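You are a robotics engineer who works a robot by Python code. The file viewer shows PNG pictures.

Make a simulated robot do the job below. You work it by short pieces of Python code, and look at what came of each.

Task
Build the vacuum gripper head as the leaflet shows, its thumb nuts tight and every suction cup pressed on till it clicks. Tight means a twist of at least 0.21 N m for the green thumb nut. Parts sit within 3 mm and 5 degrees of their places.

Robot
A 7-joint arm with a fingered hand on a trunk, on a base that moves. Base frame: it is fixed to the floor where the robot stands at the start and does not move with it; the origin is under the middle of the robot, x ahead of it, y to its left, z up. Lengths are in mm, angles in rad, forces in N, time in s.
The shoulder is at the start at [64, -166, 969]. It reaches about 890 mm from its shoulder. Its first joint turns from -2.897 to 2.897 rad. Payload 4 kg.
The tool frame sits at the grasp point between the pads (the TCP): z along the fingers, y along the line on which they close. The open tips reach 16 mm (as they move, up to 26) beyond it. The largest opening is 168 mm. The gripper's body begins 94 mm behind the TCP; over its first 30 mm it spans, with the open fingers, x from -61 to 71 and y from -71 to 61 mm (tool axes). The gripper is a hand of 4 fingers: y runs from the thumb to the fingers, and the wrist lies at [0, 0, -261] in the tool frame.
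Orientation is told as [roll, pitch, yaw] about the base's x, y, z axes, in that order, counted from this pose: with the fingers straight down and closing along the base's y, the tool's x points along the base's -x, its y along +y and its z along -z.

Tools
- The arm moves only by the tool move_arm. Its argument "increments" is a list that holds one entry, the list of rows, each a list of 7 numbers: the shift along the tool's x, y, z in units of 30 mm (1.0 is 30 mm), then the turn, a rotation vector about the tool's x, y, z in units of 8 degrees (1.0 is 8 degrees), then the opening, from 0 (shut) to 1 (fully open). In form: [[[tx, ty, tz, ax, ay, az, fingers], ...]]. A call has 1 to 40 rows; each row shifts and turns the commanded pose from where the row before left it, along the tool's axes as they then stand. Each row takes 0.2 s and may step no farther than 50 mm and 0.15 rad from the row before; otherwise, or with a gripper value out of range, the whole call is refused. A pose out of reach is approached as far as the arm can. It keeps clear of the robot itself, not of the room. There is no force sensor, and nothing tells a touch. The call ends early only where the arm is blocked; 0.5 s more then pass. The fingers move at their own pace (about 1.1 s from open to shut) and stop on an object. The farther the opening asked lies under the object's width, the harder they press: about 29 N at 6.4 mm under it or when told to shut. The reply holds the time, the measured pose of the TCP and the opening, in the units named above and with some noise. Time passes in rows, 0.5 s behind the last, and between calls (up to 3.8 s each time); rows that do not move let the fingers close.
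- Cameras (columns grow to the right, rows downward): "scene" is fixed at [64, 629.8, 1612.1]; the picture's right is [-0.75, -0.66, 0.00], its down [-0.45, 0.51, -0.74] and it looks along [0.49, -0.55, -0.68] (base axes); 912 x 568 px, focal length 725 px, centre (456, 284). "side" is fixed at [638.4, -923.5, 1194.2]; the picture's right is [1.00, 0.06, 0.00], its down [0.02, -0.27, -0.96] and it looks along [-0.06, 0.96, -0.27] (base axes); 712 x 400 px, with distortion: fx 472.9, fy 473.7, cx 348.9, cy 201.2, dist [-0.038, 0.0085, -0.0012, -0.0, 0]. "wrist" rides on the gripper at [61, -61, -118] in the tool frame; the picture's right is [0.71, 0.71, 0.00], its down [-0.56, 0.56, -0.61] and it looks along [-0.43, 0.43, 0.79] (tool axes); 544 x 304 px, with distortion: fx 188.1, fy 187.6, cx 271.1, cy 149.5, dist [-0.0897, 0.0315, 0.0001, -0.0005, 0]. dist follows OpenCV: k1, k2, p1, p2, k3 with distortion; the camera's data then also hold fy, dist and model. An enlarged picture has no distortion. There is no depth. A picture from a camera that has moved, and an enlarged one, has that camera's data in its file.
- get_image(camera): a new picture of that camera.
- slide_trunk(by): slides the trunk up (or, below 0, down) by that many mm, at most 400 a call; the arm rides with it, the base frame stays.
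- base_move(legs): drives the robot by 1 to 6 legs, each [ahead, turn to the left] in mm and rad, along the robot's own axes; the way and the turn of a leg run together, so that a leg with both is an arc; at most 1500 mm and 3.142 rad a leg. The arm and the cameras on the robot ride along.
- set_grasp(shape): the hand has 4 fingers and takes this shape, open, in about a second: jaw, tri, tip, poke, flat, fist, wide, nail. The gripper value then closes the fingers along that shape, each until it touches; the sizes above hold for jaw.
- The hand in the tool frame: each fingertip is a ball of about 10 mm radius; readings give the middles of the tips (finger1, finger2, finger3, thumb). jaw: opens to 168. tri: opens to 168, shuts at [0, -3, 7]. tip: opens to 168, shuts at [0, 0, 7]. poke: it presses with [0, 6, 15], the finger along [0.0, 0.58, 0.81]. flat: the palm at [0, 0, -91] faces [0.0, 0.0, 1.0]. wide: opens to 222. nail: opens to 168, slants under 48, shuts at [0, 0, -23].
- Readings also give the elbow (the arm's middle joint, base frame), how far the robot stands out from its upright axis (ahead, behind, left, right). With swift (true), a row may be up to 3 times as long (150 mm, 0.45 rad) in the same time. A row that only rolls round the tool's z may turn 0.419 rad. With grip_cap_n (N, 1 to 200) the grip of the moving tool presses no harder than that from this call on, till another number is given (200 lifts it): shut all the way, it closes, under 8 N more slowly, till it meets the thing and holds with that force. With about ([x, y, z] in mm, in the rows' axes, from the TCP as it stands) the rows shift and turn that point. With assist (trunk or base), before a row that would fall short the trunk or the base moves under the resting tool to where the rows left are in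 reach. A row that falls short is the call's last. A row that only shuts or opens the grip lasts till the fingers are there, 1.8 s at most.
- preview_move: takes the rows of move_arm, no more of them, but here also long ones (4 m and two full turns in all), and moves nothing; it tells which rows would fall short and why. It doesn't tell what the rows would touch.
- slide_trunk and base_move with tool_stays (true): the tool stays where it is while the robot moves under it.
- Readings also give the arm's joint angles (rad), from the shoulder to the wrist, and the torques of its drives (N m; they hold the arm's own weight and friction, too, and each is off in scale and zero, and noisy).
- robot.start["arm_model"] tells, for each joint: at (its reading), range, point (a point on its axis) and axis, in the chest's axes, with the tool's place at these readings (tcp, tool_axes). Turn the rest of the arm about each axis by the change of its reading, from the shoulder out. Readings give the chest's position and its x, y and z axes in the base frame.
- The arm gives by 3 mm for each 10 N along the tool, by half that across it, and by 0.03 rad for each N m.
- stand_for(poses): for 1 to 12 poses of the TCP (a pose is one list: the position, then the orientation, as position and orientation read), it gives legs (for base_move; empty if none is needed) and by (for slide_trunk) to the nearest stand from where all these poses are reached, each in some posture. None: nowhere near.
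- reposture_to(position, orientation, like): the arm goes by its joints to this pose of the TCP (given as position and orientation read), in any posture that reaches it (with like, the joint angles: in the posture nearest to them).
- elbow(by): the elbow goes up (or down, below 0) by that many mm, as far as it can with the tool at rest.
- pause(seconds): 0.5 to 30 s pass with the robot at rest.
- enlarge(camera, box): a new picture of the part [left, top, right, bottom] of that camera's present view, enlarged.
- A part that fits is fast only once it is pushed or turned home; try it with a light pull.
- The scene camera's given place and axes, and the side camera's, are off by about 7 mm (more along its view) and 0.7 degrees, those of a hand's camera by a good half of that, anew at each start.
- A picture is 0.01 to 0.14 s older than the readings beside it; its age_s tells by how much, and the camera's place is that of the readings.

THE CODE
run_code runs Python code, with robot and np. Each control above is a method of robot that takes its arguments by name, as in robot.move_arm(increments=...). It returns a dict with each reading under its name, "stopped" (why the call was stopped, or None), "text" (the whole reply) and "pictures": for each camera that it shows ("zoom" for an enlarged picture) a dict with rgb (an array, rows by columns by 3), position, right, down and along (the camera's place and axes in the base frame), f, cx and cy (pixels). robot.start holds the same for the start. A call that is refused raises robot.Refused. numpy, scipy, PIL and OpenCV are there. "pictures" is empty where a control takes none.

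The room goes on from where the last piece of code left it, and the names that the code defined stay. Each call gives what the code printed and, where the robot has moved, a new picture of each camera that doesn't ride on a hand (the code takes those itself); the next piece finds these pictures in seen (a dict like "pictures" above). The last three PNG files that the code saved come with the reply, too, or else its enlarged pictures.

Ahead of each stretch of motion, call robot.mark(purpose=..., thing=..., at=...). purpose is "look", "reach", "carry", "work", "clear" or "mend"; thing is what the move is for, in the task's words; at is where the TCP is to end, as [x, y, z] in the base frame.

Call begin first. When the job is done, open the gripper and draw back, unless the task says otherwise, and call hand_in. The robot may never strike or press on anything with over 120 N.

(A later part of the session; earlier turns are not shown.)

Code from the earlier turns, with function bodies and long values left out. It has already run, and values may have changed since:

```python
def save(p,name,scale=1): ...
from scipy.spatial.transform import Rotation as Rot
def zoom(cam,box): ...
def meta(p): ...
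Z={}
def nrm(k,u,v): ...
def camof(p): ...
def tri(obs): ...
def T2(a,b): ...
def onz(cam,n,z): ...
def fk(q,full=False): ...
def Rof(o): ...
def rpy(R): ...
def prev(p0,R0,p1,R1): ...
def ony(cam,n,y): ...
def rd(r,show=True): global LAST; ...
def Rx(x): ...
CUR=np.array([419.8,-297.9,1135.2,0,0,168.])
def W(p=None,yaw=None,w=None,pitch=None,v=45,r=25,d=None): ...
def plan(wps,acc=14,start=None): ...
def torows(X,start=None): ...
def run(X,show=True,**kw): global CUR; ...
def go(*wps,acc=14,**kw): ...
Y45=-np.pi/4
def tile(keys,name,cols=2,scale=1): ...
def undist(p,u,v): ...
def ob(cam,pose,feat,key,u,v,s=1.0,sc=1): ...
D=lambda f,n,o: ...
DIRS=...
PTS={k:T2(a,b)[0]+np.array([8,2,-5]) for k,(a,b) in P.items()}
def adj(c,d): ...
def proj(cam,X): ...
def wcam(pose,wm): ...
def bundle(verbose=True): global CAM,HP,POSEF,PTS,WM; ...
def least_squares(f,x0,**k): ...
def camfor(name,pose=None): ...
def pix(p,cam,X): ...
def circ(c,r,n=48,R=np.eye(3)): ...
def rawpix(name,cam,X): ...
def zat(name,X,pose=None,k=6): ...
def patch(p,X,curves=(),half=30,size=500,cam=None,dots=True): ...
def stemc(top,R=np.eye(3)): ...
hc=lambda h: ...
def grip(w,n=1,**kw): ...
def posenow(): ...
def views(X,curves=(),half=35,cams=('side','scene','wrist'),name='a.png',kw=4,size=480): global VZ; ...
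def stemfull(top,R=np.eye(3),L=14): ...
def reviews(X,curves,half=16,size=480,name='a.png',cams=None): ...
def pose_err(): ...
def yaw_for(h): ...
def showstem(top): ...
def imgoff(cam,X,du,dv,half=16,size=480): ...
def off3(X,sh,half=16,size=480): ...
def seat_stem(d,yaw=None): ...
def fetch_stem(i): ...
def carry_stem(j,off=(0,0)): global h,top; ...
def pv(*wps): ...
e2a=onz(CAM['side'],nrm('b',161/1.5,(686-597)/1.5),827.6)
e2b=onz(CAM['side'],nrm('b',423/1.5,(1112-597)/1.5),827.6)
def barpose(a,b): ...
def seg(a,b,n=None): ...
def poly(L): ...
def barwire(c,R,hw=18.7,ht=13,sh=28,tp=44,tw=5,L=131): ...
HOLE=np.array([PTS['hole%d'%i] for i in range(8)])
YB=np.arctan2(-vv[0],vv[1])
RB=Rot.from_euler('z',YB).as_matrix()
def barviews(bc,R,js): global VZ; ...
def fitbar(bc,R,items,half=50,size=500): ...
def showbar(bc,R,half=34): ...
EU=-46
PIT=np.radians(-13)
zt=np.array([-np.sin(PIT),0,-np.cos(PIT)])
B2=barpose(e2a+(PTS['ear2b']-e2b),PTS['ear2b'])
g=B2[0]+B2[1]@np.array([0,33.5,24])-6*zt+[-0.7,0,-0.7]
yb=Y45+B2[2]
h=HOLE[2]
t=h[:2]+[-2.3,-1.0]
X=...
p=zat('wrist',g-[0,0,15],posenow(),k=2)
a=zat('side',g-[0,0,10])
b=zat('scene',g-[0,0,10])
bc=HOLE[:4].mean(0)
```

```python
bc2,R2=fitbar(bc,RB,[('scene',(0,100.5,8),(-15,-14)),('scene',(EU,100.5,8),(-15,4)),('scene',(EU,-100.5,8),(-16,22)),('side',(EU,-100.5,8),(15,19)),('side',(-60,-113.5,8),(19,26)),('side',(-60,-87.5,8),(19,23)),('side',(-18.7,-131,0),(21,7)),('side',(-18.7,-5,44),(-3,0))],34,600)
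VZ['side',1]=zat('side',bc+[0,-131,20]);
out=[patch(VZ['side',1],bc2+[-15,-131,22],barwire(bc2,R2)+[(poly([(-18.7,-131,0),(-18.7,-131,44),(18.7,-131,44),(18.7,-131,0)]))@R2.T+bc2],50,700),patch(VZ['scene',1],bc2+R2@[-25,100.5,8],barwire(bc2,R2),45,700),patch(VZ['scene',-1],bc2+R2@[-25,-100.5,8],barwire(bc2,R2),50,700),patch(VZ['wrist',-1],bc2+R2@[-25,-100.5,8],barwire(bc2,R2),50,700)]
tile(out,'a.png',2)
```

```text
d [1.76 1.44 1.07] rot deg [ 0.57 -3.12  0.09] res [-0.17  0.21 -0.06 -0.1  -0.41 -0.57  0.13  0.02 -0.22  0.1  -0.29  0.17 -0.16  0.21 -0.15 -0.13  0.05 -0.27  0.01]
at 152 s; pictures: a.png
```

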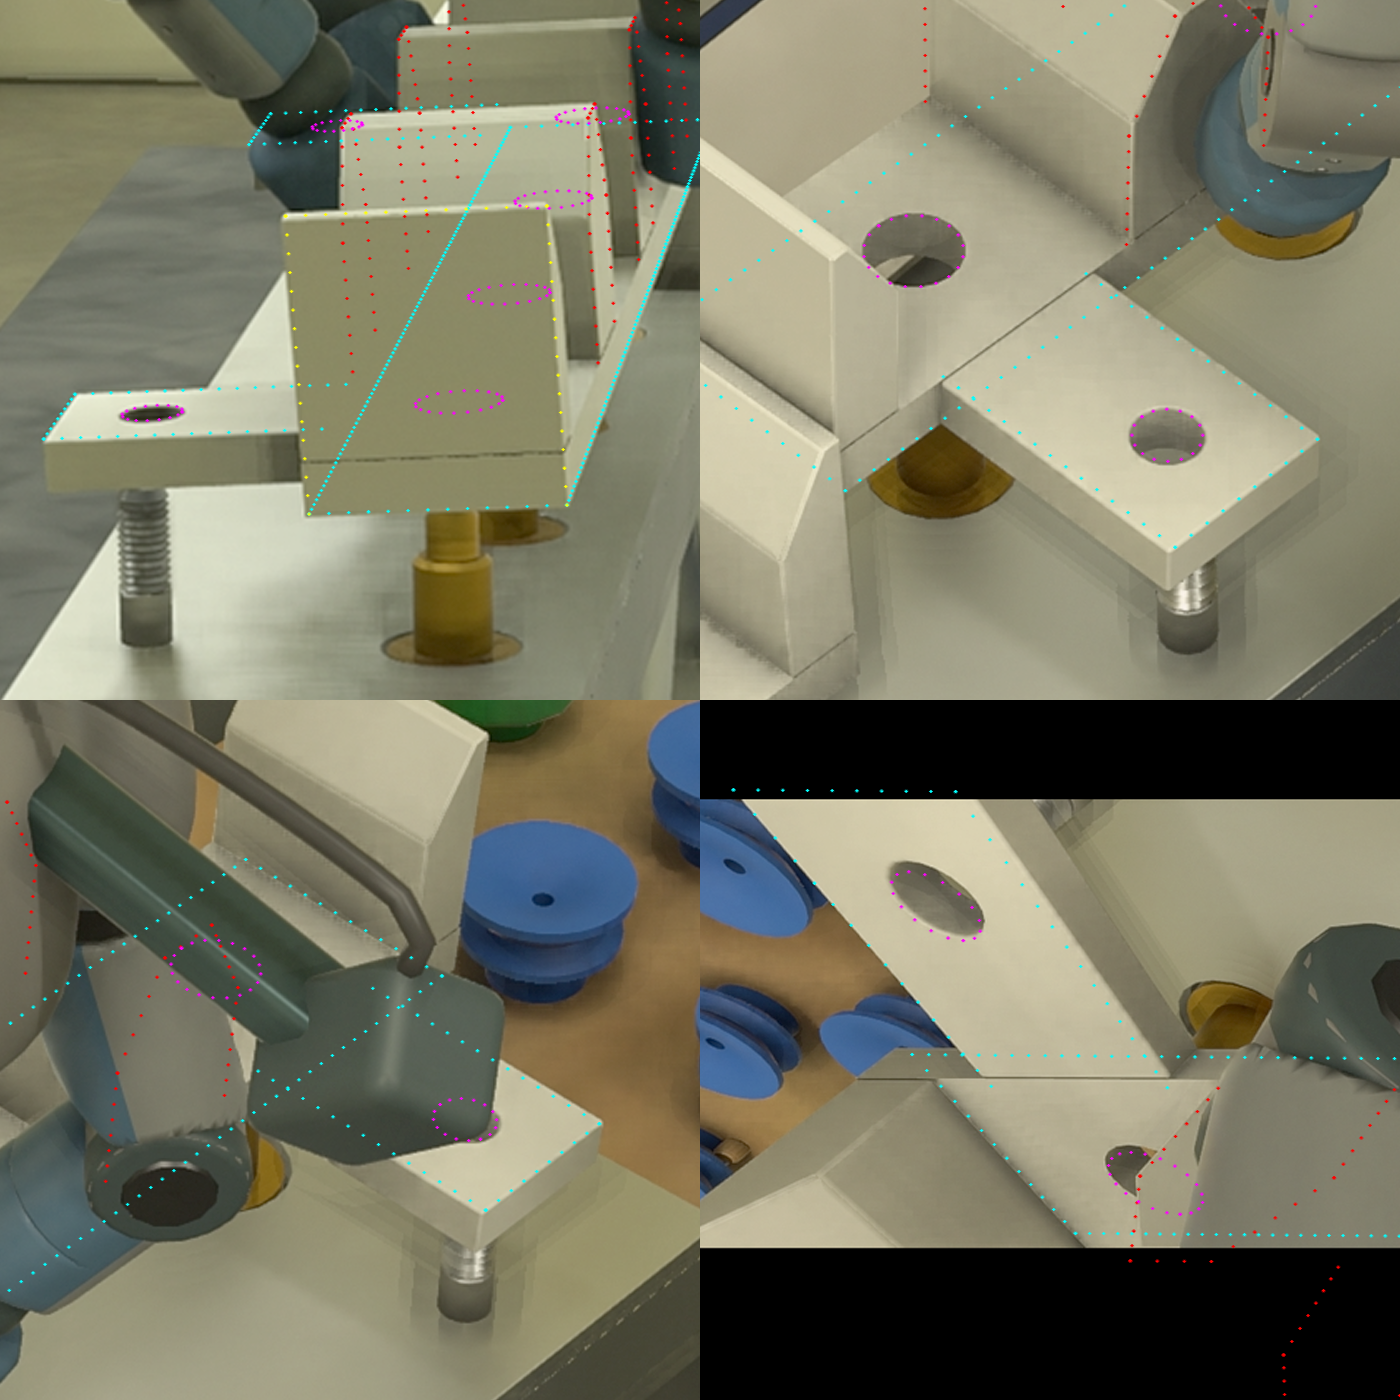

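```python
Rc=Rot.from_euler('y',np.radians(3.1)).as_matrix()
bt=HOLE[:4].mean(0);bt[2]=956.0
pn=bt+Rc@(CUR[:3]-bc2)
robot.mark(purpose='carry',thing='clamp bar',at=list(pn-[0,0,27]))
go(W(pn,pitch=CUR[4]+np.radians(3.1),yaw=CUR[3]-np.radians(0.05),v=6))
R3=Rot.from_euler('x',np.radians(0.57)).as_matrix()@RB
barviews(bt,R3,(0,3))
```

```text
n 4 cmd [549.3  111.6  984.16  -0.81  -0.17   0.  ] err [ 2.9  -0.5   2.54]
t 153.2 p [552.2, 111.1, 986.7] o [0.128, -0.12, -0.818] w 56.1 stop None 
  q [0.454, -1.471, -0.26, 2.384, 0.244, 0.909, 0.056] tq [0.12, -0.16, -5.66, -6.24, 0.32, -0.2, 0.04] 
  tips [[35.3, 0.0, 6.2], [-0.1, 37.1, 5.6], [-35.7, 0.9, 6.3], [-0.5, -35.3, 6.6]] chest [161.9, -0.1, 1098.5]
at 153 s; pictures: scene, side, a.png
```

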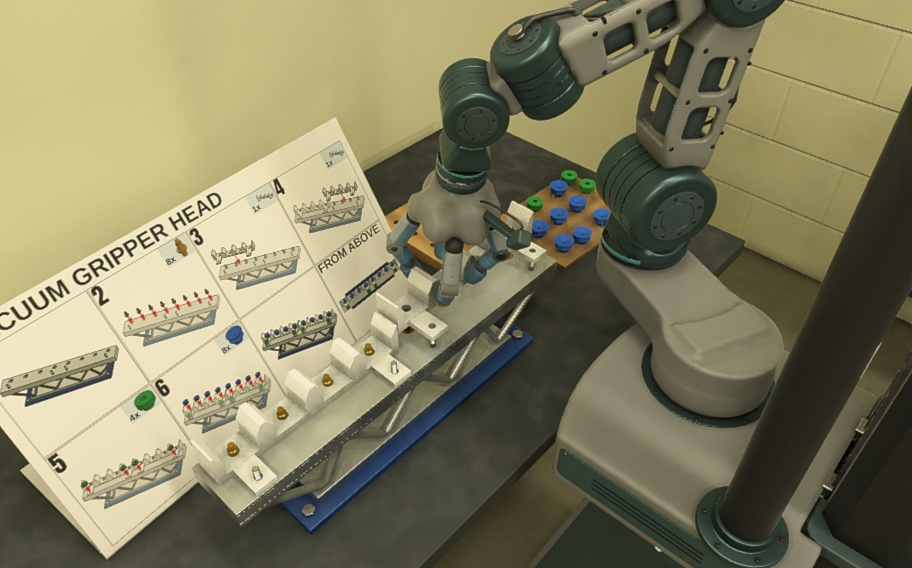

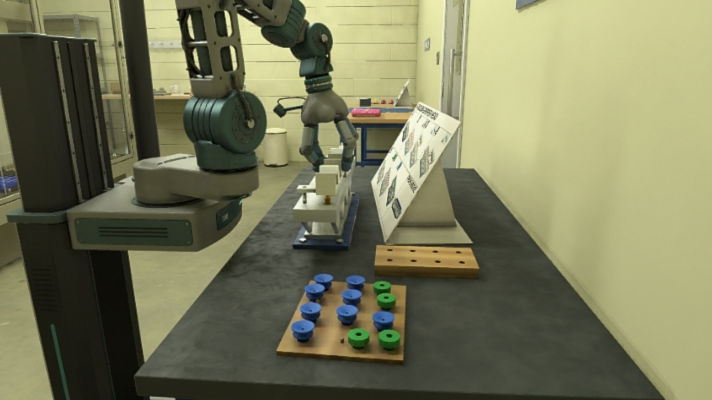

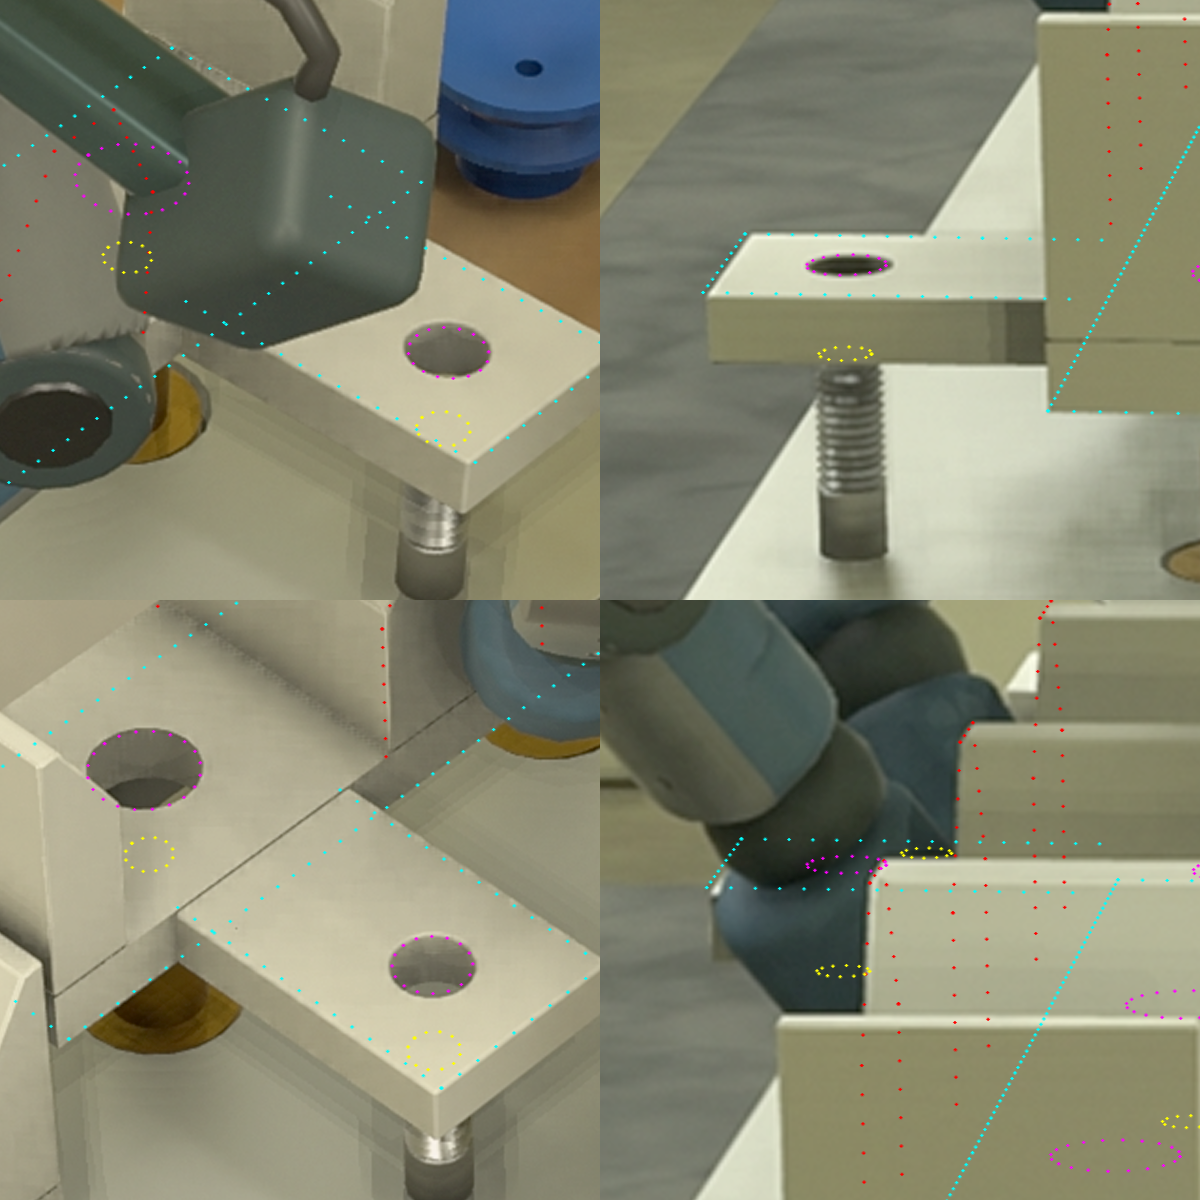

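```python
e0=pose_err()[2]
go(W(d=[0,0,-11],v=4))
assert pose_err()[2]<e0+1.5
go(W(d=[0,0,-16],v=5))
bt=HOLE[:4].mean(0)
barviews(bt,RB,(0,3))
```

```text
n 4 cmd [549.3  111.6  973.16  -0.81  -0.17   0.  ] err [ 0.4  -0.9   1.54]
t 154.5 p [549.7, 110.7, 974.7] o [0.128, -0.12, -0.818] w 56.3 stop None 
  q [0.454, -1.468, -0.243, 2.414, 0.23, 0.864, 0.07] tq [-0.15, 0.3, -5.08, -6.39, 0.35, -0.11, 0.03] 
  tips [[35.3, 0.0, 6.2], [0.2, 36.6, 5.4], [-35.7, 0.9, 6.3], [-0.5, -35.3, 6.6]] chest [161.9, -0.0, 1098.5]
n 4 cmd [549.3  111.6  957.16  -0.81  -0.17   0.  ] err [ 1.4  -0.1   2.84]
t 155.8 p [550.7, 111.5, 960.0] o [0.124, -0.122, -0.818] w 55.7 stop None 
  q [0.449, -1.457, -0.206, 2.44, 0.215, 0.806, 0.084] tq [-0.45, 0.35, -5.03, -5.64, 0.17, 0.04, 0.05] 
  tips [[35.3, 0.0, 6.2], [0.2, 36.6, 5.4], [-35.7, 0.9, 6.3], [-0.5, -35.3, 6.6]] chest [161.8, -0.1, 1098.6]
at 156 s; pictures: scene, side, a.png
```

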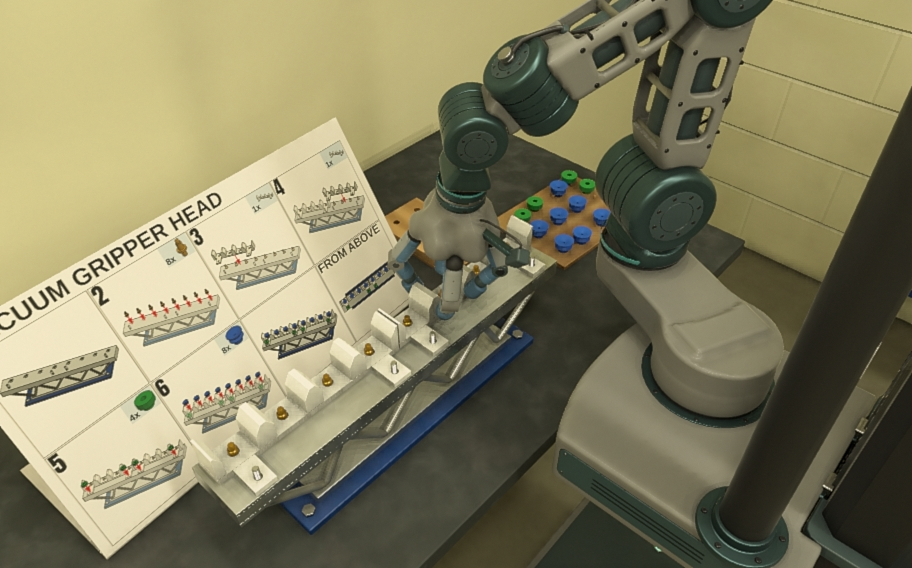

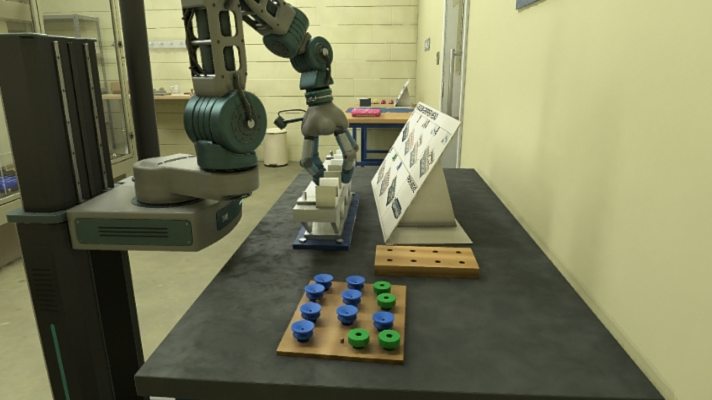

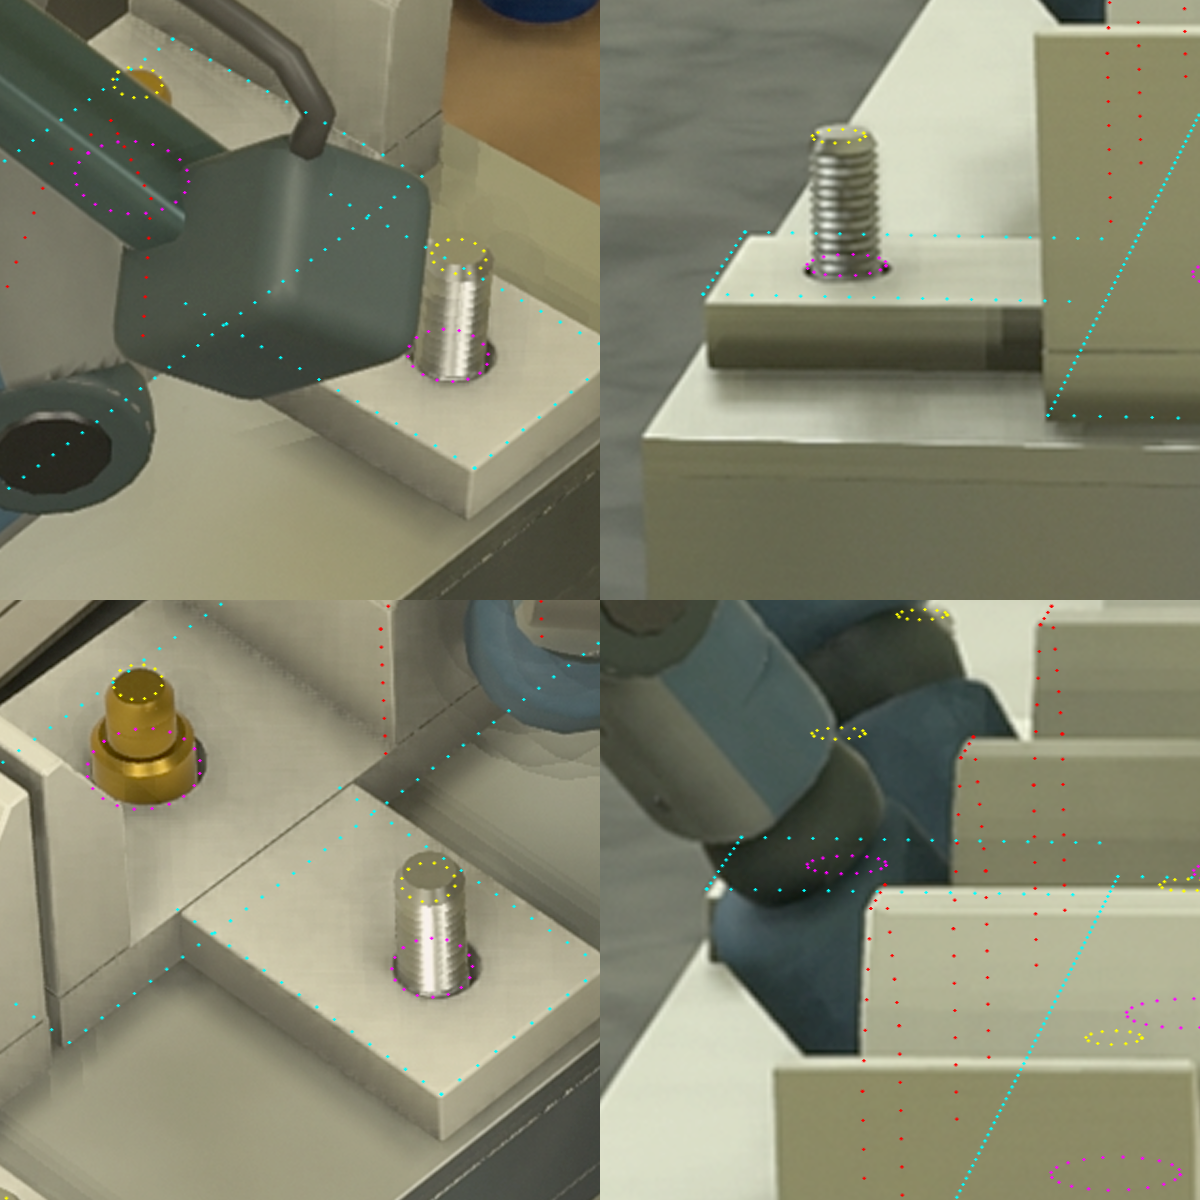

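```python
def nutc(top,R=np.eye(3)):
    t=np.array(top,float);z=R[:,2]
    return [np.vstack([circ(t,4,16,R),circ(t,14.3,36,R)]),circ(t-11*z,15,36,R),circ(t-19*z,9,24,R)]
def cupc(c,R=np.eye(3)): # c = rim top centre
    t=np.array(c,float);z=R[:,2]
    return [np.vstack([circ(t,16.5,40,R),circ(t-5*z,2,10,R)]),circ(t-10*z,15,36,R),circ(t-22*z,9,24,R)]
a=zat('side',PTS['nut3']-[0,0,9]);b=zat('side',PTS['cup3']-[0,0,5]);Z['sc_cups']['cam']=CAM['scene']
tile([patch(a,PTS['nut3']-[0,0,9],nutc(PTS['nut3']),22,600),patch(b,PTS['cup3']-[0,0,5],cupc(PTS['cup3']+[0,0,5]),22,600),patch(Z['sc_cups'],PTS['nut3']-[0,0,9],nutc(PTS['nut3']),22,600),patch(Z['sc_cups'],PTS['cup3']-[0,0,5],cupc(PTS['cup3']+[0,0,5]),22,600)],'a.png')
for u,v in[(596,158),(476,97),(382,153),(183,278)]: print('peg',onz(CAM['scene'],nrm('sc_cups',u,v),833.5))
for u,v in[(344,275),(253,133)]: print('peg side',onz(CAM['side'],nrm('si_cups',u,v),833.5))
```

```text
peg [ 600.19 -351.62  833.5 ]
peg [ 653.98 -354.94  833.5 ]
peg [ 659.13 -304.06  833.5 ]
peg [ 667.19 -199.56  833.5 ]
peg side [ 599.85 -350.93  833.5 ]
peg side [ 553.49 -244.04  833.5 ]
at 156 s; pictures: a.png
```

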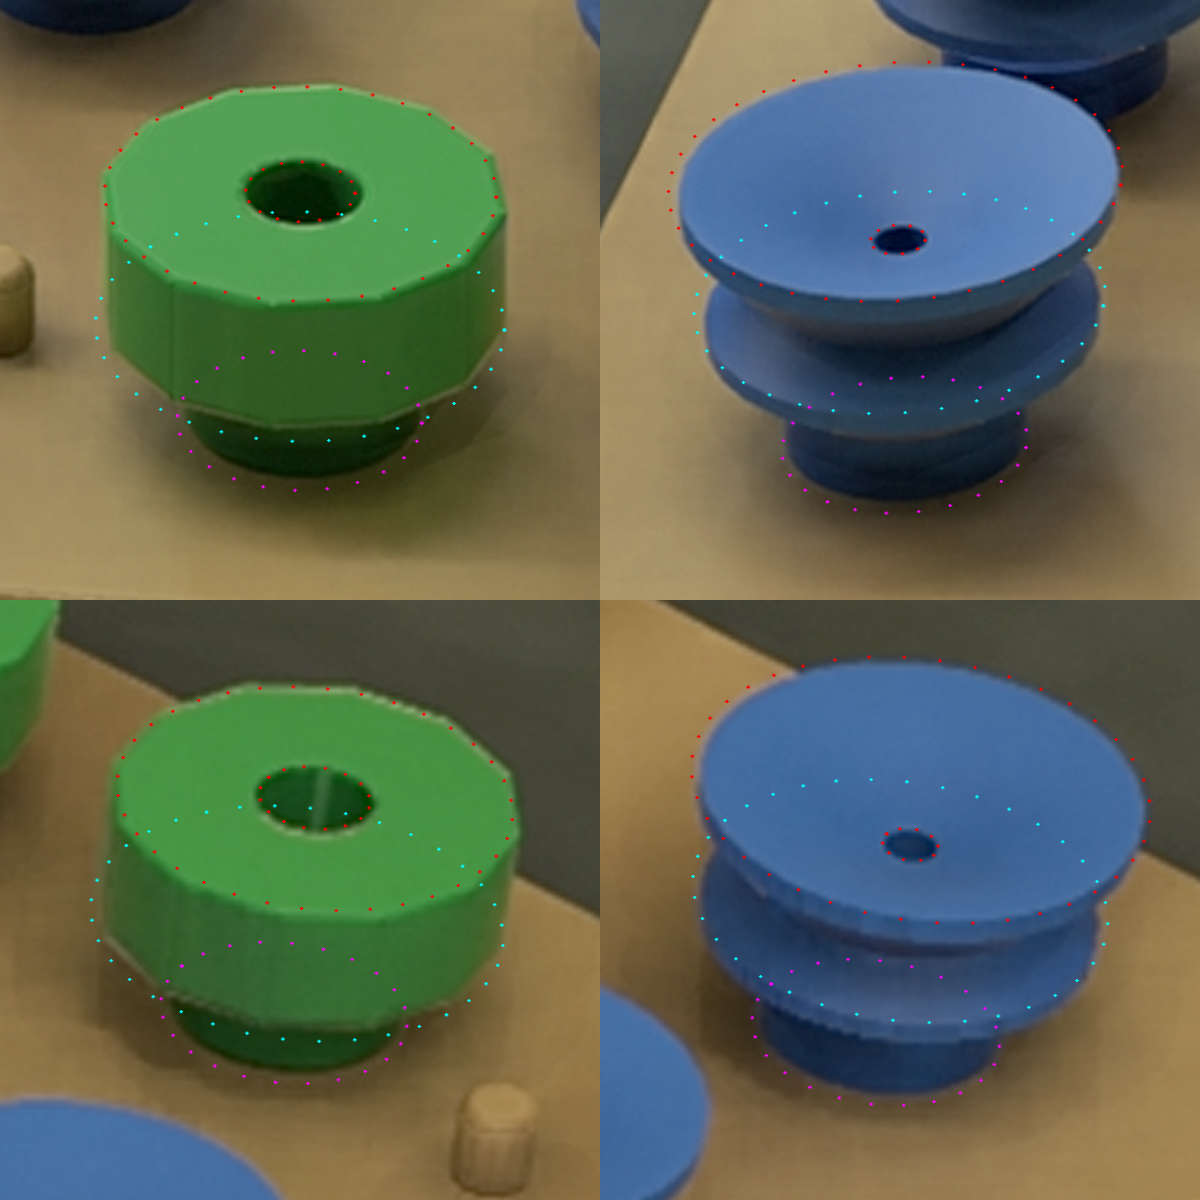

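```python
from scipy.spatial import cKDTree
def midjoint(rt,zt=6.7):
    b=np.array([45,-96.]);t=np.array([rt,zt]);dd=np.linalg.norm(t-b);L1,L2=55.9,59.1
    a=(L1**2-L2**2+dd**2)/(2*dd);hh=np.sqrt(max(L1**2-a*a,0));e=(t-b)/dd;n=np.array([e[1],-e[0]])
    return b+a*e+hh*n
def fingerballs(x,fs=('f1','f2','f3','th'),rt=None):
    rt=x[5]/2+9.5 if rt is None else rt;m=midjoint(rt);R=Rx(x);C=[];r=[]
    for f in fs:
        a=DIRS[f]*rt+[0,0,6.7];b=DIRS[f]*m[0]+[0,0,m[1]]
        for s in np.arange(0,60,2.):
            C.append(x[:3]+R@(a+(b-a)*s/59.1));r.append(11.5 if s<=10 else 10.5)
    return np.array(C),np.array(r)
def clear(x,cloud,**k):
    C,r=fingerballs(np.array(x,float),**k);t=cloud if isinstance(cloud,cKDTree) else cKDTree(cloud)
    return (t.query(C)[0]-r).min()
def cyl(c,r,z0,z1): return np.vstack([circ([c[0],c[1],z],r,int(r*5)) for z in np.linspace(z0,z1,max(2,int(z1-z0)))])
def nutcloud(top): return np.vstack([cyl(top,14.5,top[2]-10,top[2]),circ(top,10),circ(top,6)])
def cupcloud(t): return np.vstack([cyl(t,16,t[2]-2,t[2]),cyl(t,14.3,t[2]-12,t[2]-10),cyl(t,8.7,t[2]-21,t[2]-13)])
TRAY={**{'nut%d'%i:nutcloud(PTS['nut%d'%i]) for i in range(4)},**{'cup%d'%i:cupcloud(PTS['cup%d'%i]+[0,0,5]) for i in range(8)}}
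for i,pg in enumerate([(600,-351.3),(654,-355),(659.1,-304),(667.2,-199.6),(553.5,-244)]): TRAY['peg%d'%i]=cyl(pg,2.8,828,834)
def barcloud(c,R):
    o=[]
    def blk(prof):
        pr=np.vstack([seg(prof[i],prof[i+1],int(np.linalg.norm(np.subtract(prof[i],prof[i+1])))+2) for i in range(len(prof)-1)])
        for u in np.linspace(-19,19,39): o.append(np.c_[np.full(len(pr),u),pr])
        for u in(-19,19):
            cen=pr.mean(0)
            for s in np.linspace(0,1,12): o.append(np.c_[np.full(len(pr),u),cen+(pr-cen)*s])
    for v in(-67,0,67): blk([(v-13,8),(v-13,28),(v-5,44),(v+5,44),(v+13,28),(v+13,8)])
    for s in(-1,1): blk([(s*121,8),(s*121,28),(s*129,44),(s*132,44),(s*132,8)])
    U,V=np.meshgrid(np.linspace(-19,19,20),np.linspace(-131,131,131));o.append(np.c_[U.ravel(),V.ravel(),np.full(U.size,8)])
    for s in(-1,1):
        U,V=np.meshgrid(np.linspace(-60,-19,21),np.linspace(-13,13,14)+s*100.5);o.append(np.c_[U.ravel(),V.ravel(),np.full(U.size,8)])
    return np.vstack(o)@R.T+c
BARS=np.vstack([barcloud(HOLE[:4].mean(0),RB),barcloud(HOLE[4:].mean(0),RB)]+[cyl(x,6,937,942.5) for x in HOLE]+[cyl(x,4,942,951.5) for x in HOLE])
BT=cKDTree(BARS)
STUD=np.array([HOLE[j]+RB@np.array([-46,0,0]) for j in(0,3,4,7)]);print(STUD,[PTS['stud%d'%i] for i in range(4)])
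gone=[]
for n in('nut0','nut1','nut3','nut2'):
    cl=cKDTree(np.vstack([v for k,v in TRAY.items() if k!=n and k not in gone]));p=PTS[n]
    print(n,[(a,round(clear([p[0],p[1],p[2]+5,np.radians(a),0,42],cl),1)) for a in range(0,90,10)]);gone.append(n)
s=STUD[2]
for ntop in(971,968,965,962,959,955.5):
    print(ntop,'side grip',[round(min(clear([s[0],s[1],ntop+6.7-dz,np.radians(a),0,0],BT,rt=21) for a in range(0,90,5)),1) for dz in(4,1.5,-1)],'top',[round(min(clear([s[0],s[1],ntop+6.7+9,np.radians(a),0,0],BT,rt=rt) for a in range(0,90,5)),1) for rt in(10,12,15)])
print([(a,round(clear([s[0],s[1],955.5+6.7-2,YB+np.radians(a),0,0],BT,rt=21),1),round(clear([s[0],s[1],955.5+6.7-2,YB+np.radians(a),0,38],BT),1)) for a in range(-45,46,5)])
```

```text
[[502.75 -18.9  929.49]
 [507.39 182.07 929.47]
 [508.93 249.03 929.48]
 [513.52 449.81 929.49]] [array([502.25, -18.49, 952.48]), array([506.62, 182.98, 952.48]), array([508.8 , 249.57, 952.48]), array([513.78, 449.89, 952.48])]
nut0 [(0, np.float64(-10.9)), (10, np.float64(-10.6)), (20, np.float64(-10.8)), (30, np.float64(-7.0)), (40, np.float64(-1.8)), (50, np.float64(-6.5)), (60, np.float64(-10.9)), (70, np.float64(-10.1)), (80, np.float64(-10.2))]
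nut1 [(0, np.float64(-6.7)), (10, np.float64(-4.4)), (20, np.float64(-0.1)), (30, np.float64(5.3)), (40, np.float64(11.3)), (50, np.float64(6.0)), (60, np.float64(0.5)), (70, np.float64(-4.0)), (80, np.float64(-6.5))]
nut3 [(0, np.float64(-11.2)), (10, np.float64(-10.3)), (20, np.float64(-8.8)), (30, np.float64(-3.5)), (40, np.float64(-4.9)), (50, np.float64(-6.5)), (60, np.float64(-5.8)), (70, np.float64(-10.6)), (80, np.float64(-10.2))]
nut2 [(0, np.float64(-10.2)), (10, np.float64(-9.2)), (20, np.float64(-10.5)), (30, np.float64(-9.2)), (40, np.float64(-3.7)), (50, np.float64(2.2)), (60, np.float64(1.3)), (70, np.float64(-4.5)), (80, np.float64(-9.8))]
971 side grip [np.float64(0.4), np.float64(1.5), np.float64(2.5)] top [np.float64(15.7), np.float64(14.1), np.float64(11.7)]
968 side grip [np.float64(-1.3), np.float64(0.1), np.float64(1.3)] top [np.float64(14.3), np.float64(12.5), np.float64(10.0)]
965 side grip [np.float64(-3.1), np.float64(-1.6), np.float64(-0.1)] top [np.float64(12.9), np.float64(11.2), np.float64(8.5)]
962 side grip [np.float64(-4.8), np.float64(-3.4), np.float64(-1.9)] top [np.float64(11.1), np.float64(9.6), np.float64(7.3)]
959 side grip [np.float64(-6.6), np.float64(-5.1), np.float64(-3.7)] top [np.float64(9.3), np.float64(7.8), np.float64(5.5)]
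955.5 side grip [np.float64(-8.6), np.float64(-7.2), np.float64(-5.7)] top [np.float64(7.2), np.float64(5.6), np.float64(3.4)]
[(-45, np.float64(-7.2), np.float64(-10.2)), (-40, np.float64(-6.6), np.float64(-10.4)), (-35, np.float64(-4.4), np.float64(-8.8)), (-30, np.float64(-2.5), np.float64(-6.7)), (-25, np.float64(-1.1), np.float64(-4.3)), (-20, np.float64(0.7), np.float64(-1.8)), (-15, np.float64(2.8), np.float64(0.8)), (-10, np.float64(4.5), np.float64(2.1)), (-5, np.float64(4.5), np.float64(1.2)), (0, np.float64(4.5), np.float64(0.9)), (5, np.float64(4.5), np.float64(1.2)), (10, np.float64(4.5), np.float64(2.1)), (15, np.float64(2.6), np.float64(0.7)), (20, np.float64(0.6), np.float64(-2.0)), (25, np.float64(-1.2), np.float64(-4.5)), (30, np.float64(-2.6), np.float64(-6.9)), (35, np.float64(-4.4), np.float64(-8.9)), (40, np.float64(-6.6), np.float64(-10.3)), (45, np.float64(-7.2), np.float64(-10.2))]
at 156 s; pictures: none, as the robot has not moved
```

```python
import itertools,functools
@functools.lru_cache(None)
def bestyaw(n,gone,w=38):
    cl=cKDTree(np.vstack([v for k,v in TRAY.items() if k!=n and k not in gone]));p=PTS[n]
    v=[(round(float(clear([p[0],p[1],p[2]+5.2,np.radians(a),0,w],cl)),1),a) for a in range(0,90,2)]
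    return max(v)
res=[]
for o in itertools.permutations(['nut0','nut1','nut2','nut3']):
    v=[bestyaw(n,frozenset(o[:i])) for i,n in enumerate(o)];res.append((min(x[0] for x in v),sum(x[0] for x in v),o,v))
for r_ in sorted(res,reverse=True)[:6]: print(r_)
```

```text
(0.8, 9.8, ('nut2', 'nut3', 'nut1', 'nut0'), [(0.9, 48), (0.8, 28), (4.9, 52), (3.2, 28)])
(0.8, 9.8, ('nut2', 'nut1', 'nut3', 'nut0'), [(0.9, 48), (4.9, 52), (0.8, 28), (3.2, 28)])
(0.8, 9.8, ('nut2', 'nut1', 'nut0', 'nut3'), [(0.9, 48), (4.9, 52), (3.2, 28), (0.8, 28)])
(0.8, 9.8, ('nut1', 'nut2', 'nut3', 'nut0'), [(4.9, 52), (0.9, 48), (0.8, 28), (3.2, 28)])
(0.8, 9.8, ('nut1', 'nut2', 'nut0', 'nut3'), [(4.9, 52), (0.9, 48), (3.2, 28), (0.8, 28)])
(0.8, 9.8, ('nut1', 'nut0', 'nut2', 'nut3'), [(4.9, 52), (3.2, 28), (0.9, 48), (0.8, 28)])
at 156 s; pictures: none, as the robot has not moved
```

```python
robot.mark(purpose='clear',thing='clamp bar',at=[CUR[0],CUR[1],1010])
grip(86,show=False);print(LAST['width'],LAST['fingertips'])
n=PTS['nut1'];g=[n[0]-0.6,n[1]+0.3,n[2]+4.0]
X=plan([W([CUR[0],CUR[1],1012],v=25,r=18),W([610,-110,1008],r=60,pitch=0,yaw=np.radians(5),w=60),W([g[0],g[1],915],yaw=np.radians(52),w=38,r=35),W(g,v=14)])
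print(len(X),robot.preview_move(increments=[torows(X)])['text'])
robot.mark(purpose='reach',thing='green thumb nut',at=g)
run(X)
def nutc(top,R=np.eye(3)):
    t=np.array(top,float);z=R[:,2]
    return [np.vstack([circ(t,4.2,16,R),circ(t,14.3,36,R)]),circ(t-10*z,14.3,36,R),circ(t-18*z,8.5,24,R)]
views(n-[0,0,5],nutc(n),half=35,kw=3)
```

```text
87.2 [[52.7, 0.8, 5.8], [-0.3, 53.1, 6.0], [-53.5, 0.0, 6.6], [0.0, -52.7, 5.2]]
23 every row is in reach
fingertips at the last pose, as now bent (base frame): [[630.0, -294.0, 845.0], [621.0, -220.0, 845.0], [696.0, -210.0, 844.0], [705.0, -285.0, 845.0]]
n 23 cmd [ 662.21 -251.84  849.57    0.91    0.     38.  ] err [ 1.99 -1.16  1.43]
t 162.1 p [664.2, -253.0, 851.0] o [-0.001, 0.006, 0.904] w 39.0 stop None 
  q [1.155, -0.897, 0.565, 1.847, 0.005, 0.73, -2.738] tq [-0.16, -0.2, -14.34, -4.6, 0.01, -0.13, 0.07] 
  tips [[29.8, -0.3, 5.7], [0.2, 29.1, 7.3], [-28.1, 0.3, 6.8], [-0.2, -29.1, 7.3]] chest [161.8, -0.3, 1098.5]
at 162 s; pictures: scene, side, a.png
```

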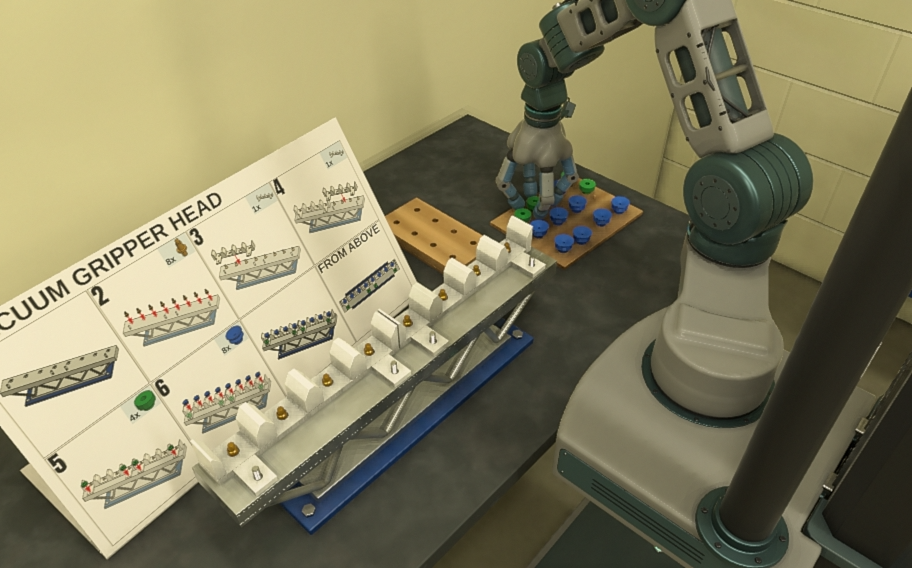

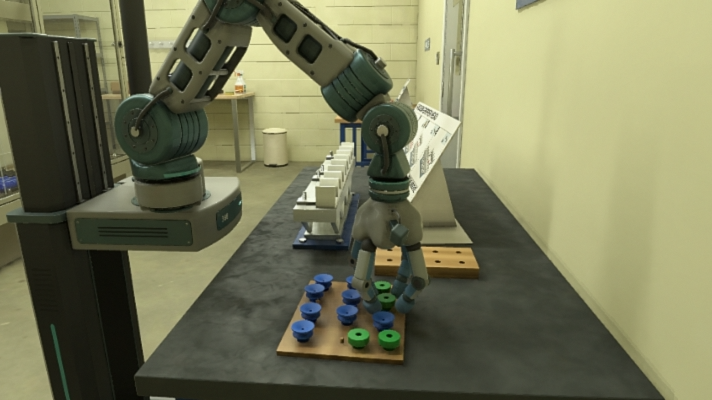

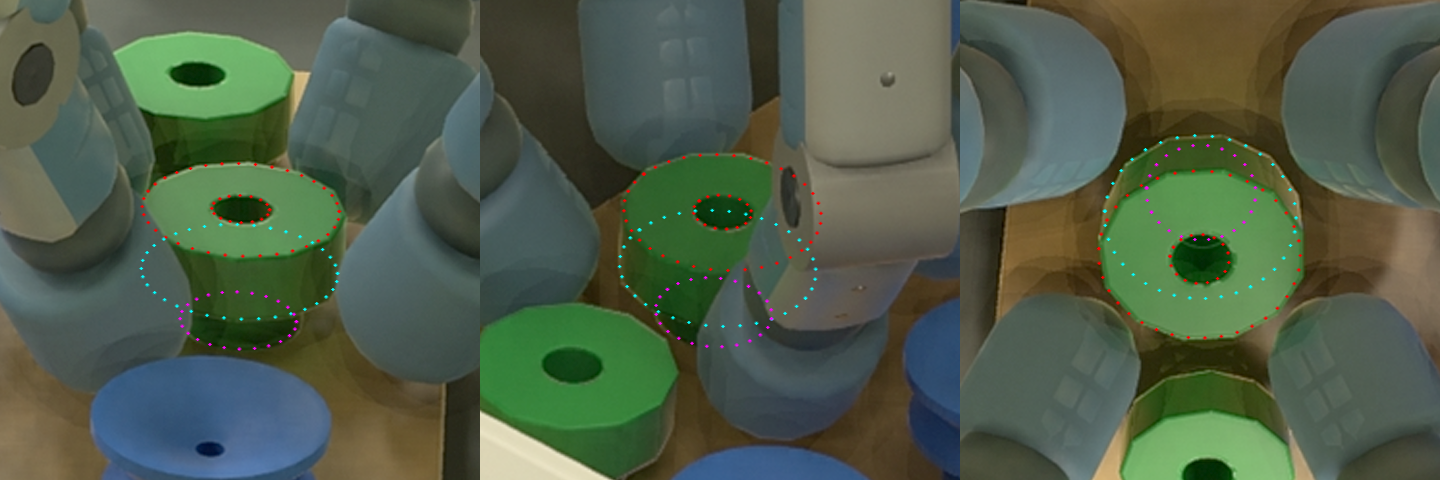

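```python
grip(0,grip_cap_n=12)
assert 20<LAST['width']<32
s=STUD[3]
X=plan([W(d=[0,0,50],v=24,r=18),W([605,-130,1008],r=60),W([s[0],s[1],1008],yaw=np.radians(135),r=22),W([s[0],s[1],980],v=12)])
print(len(X),robot.preview_move(increments=[torows(X)])['text'])
robot.mark(purpose='carry',thing='green thumb nut',at=list(X[-1,:3]))
run(X)
def nutviews(top,s,half=24):
    views(top-[0,0,12],nutc(top)+[circ([s[0],s[1],953],3.3,16)],half=half,kw=4)
top=np.r_[s[:2],CUR[2]-4];nutviews(top,s)
```

```text
n 1 cmd [ 662.21 -251.84  849.57    0.91    0.      0.  ] err [ 1.99 -1.16  1.83]
t 163.2 p [664.2, -253.0, 851.4] o [-0.003, 0.005, 0.904] w 22.8 stop None 
  q [1.155, -0.897, 0.565, 1.847, 0.005, 0.73, -2.738] tq [-0.28, 0.03, -13.71, -4.67, -0.02, -0.11, 0.06] 
  tips [[20.7, -0.1, 6.4], [0.2, 22.3, 6.5], [-22.2, 0.1, 8.2], [0.3, -20.3, 7.0]] chest [161.8, -0.2, 1098.5]
25 every row is in reach
fingertips at the last pose, as now bent (base frame): [[530.0, 435.0, 974.0], [499.0, 434.0, 974.0], [499.0, 465.0, 974.0], [530.0, 465.0, 974.0]]
n 25 cmd [513.52 449.81 980.     2.36   0.     0.  ] err [ 0.98 -0.11  1.4 ]
t 168.7 p [514.5, 449.7, 981.4] o [0.005, -0.003, 2.357] w 23.7 stop None 
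  q [-0.075, -1.208, 0.574, 1.321, -0.014, 1.248, -2.632] tq [0.31, -0.45, -16.12, -5.9, -0.13, -0.1, 0.1] 
  tips [[20.4, 0.4, 6.0], [0.2, 21.0, 6.7], [-21.3, 0.7, 5.5], [0.8, -20.4, 5.7]] chest [160.9, 0.3, 1098.1]
at 169 s; pictures: scene, side, a.png
```

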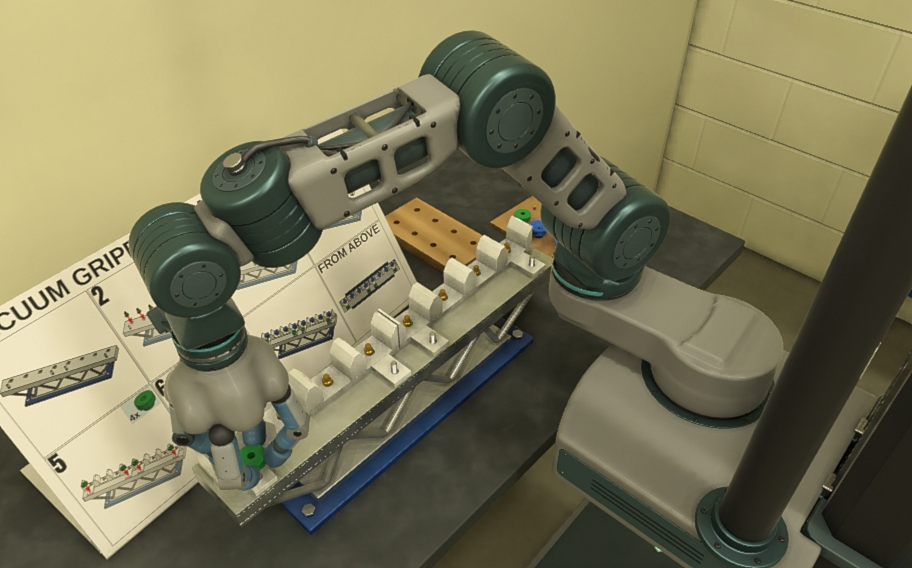

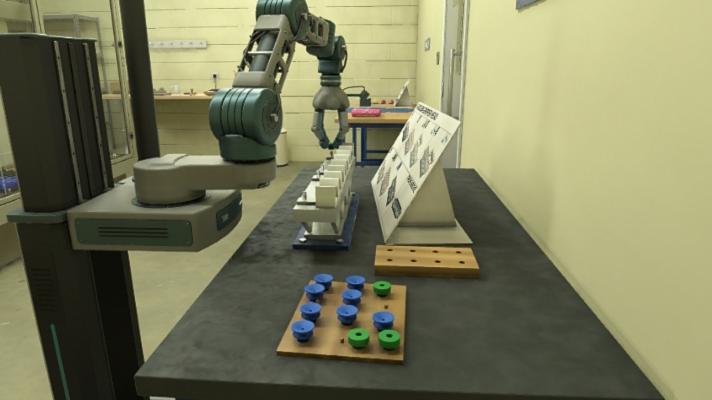

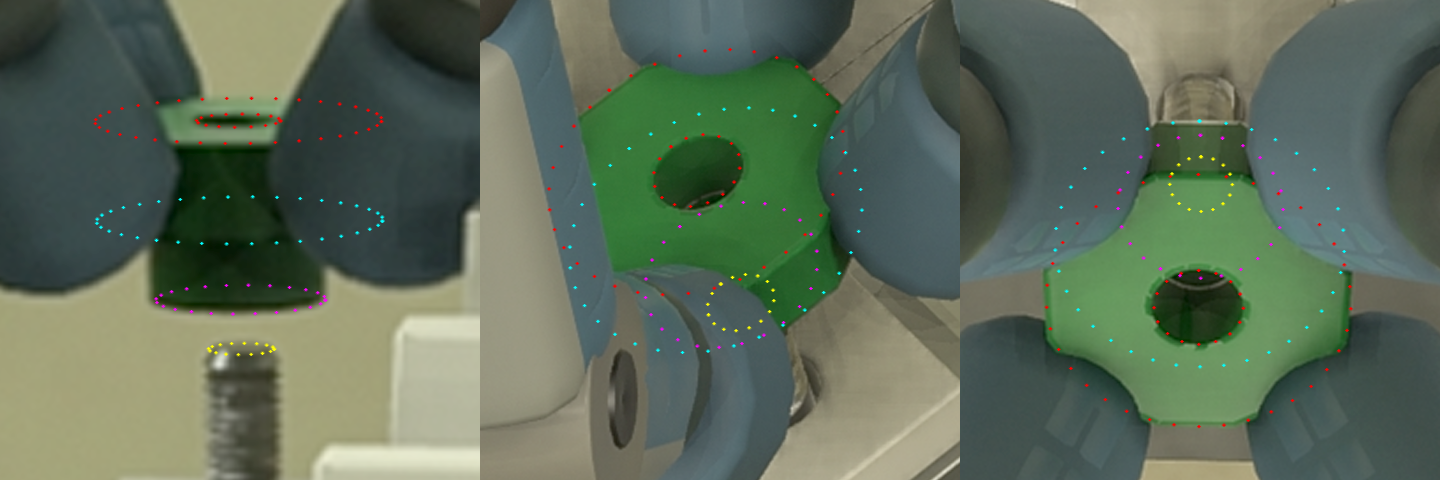

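```python
robot.mark(purpose='carry',thing='green thumb nut',at=[s[0]+0.2,s[1],972.5])
go(W([s[0]+0.2,s[1],972.5],yaw=CUR[3]+0.25,v=25))
top=np.r_[s[:2],CUR[2]-4];nutviews(top,s)
```

```text
n 6 cmd [513.72 449.81 972.5    2.61   0.     0.  ] err [ 0.48 -1.11  1.3 ]
t 170.4 p [514.2, 448.7, 973.8] o [0.0, -0.002, 2.606] w 23.7 stop None 
  q [-0.038, -1.25, 0.602, 1.3, -0.003, 1.239, -2.885] tq [-0.06, 0.19, -16.09, -5.92, -0.14, -0.11, 0.1] 
  tips [[20.4, 0.4, 6.0], [0.2, 21.0, 6.7], [-21.3, 0.7, 5.5], [0.8, -20.4, 5.7]] chest [160.3, -0.2, 1096.9]
at 170 s; pictures: scene, side, a.png
```

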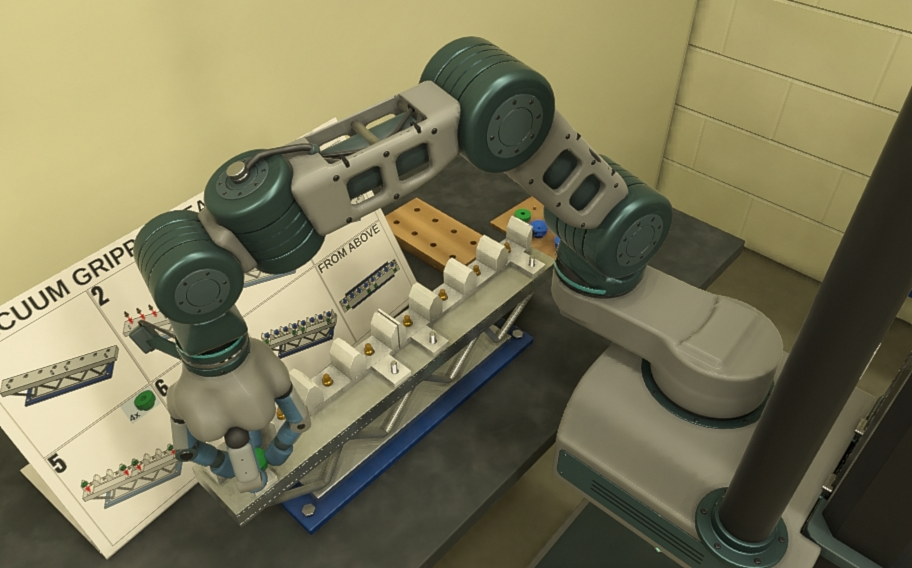

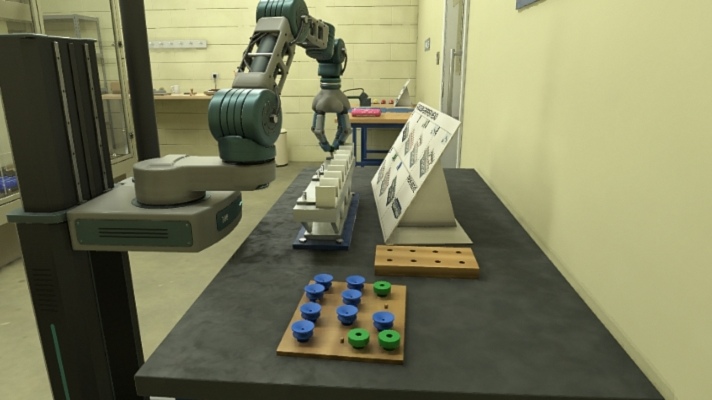

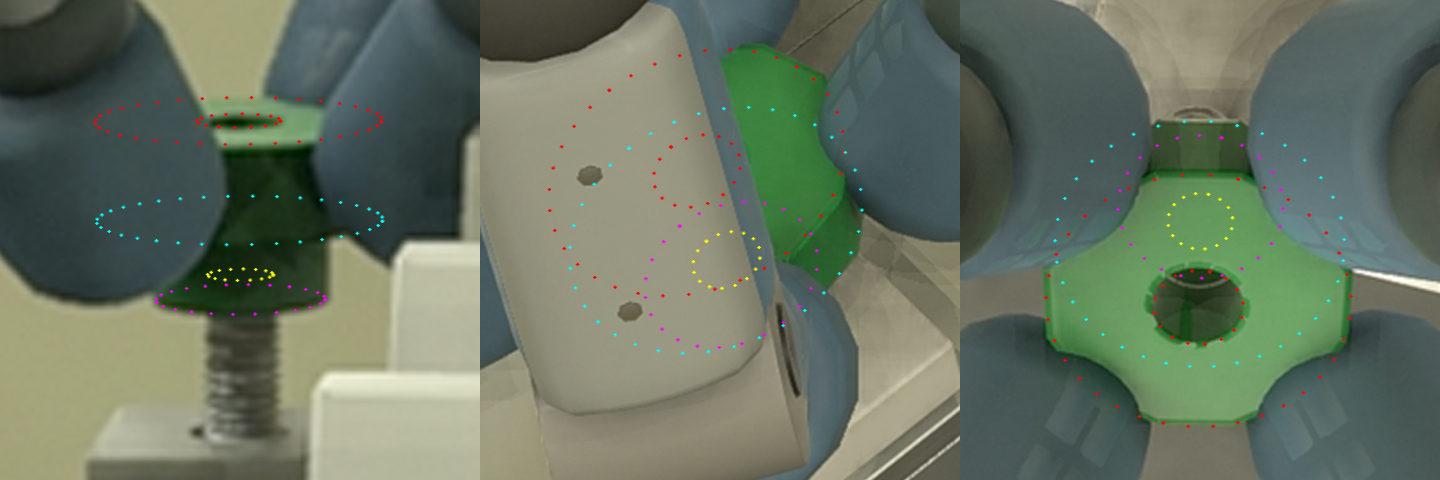

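```python
robot.mark(purpose='work',thing='green thumb nut',at=[CUR[0],CUR[1],967])
go(W(yaw=np.radians(112),v=45,r=10),W(d=[0,0,-5.5],yaw=np.radians(100),v=20))
top=np.r_[s[:2],CUR[2]-4];nutviews(top,s)
```

```text
n 13 cmd [513.72 449.81 967.     1.75   0.     0.  ] err [1.18 0.49 0.2 ]
t 173.5 p [514.9, 450.3, 967.2] o [0.0, -0.003, 1.747] w 23.2 stop None 
  q [-0.079, -1.206, 0.583, 1.349, -0.002, 1.208, -2.033] tq [-0.2, -0.01, -15.88, -6.14, -0.07, -0.04, 0.01] 
  tips [[20.4, 0.4, 6.0], [0.2, 21.0, 6.7], [-21.3, 0.7, 5.5], [0.8, -20.4, 5.7]] chest [160.4, -0.4, 1096.9]
at 173 s; pictures: scene, side, a.png
```

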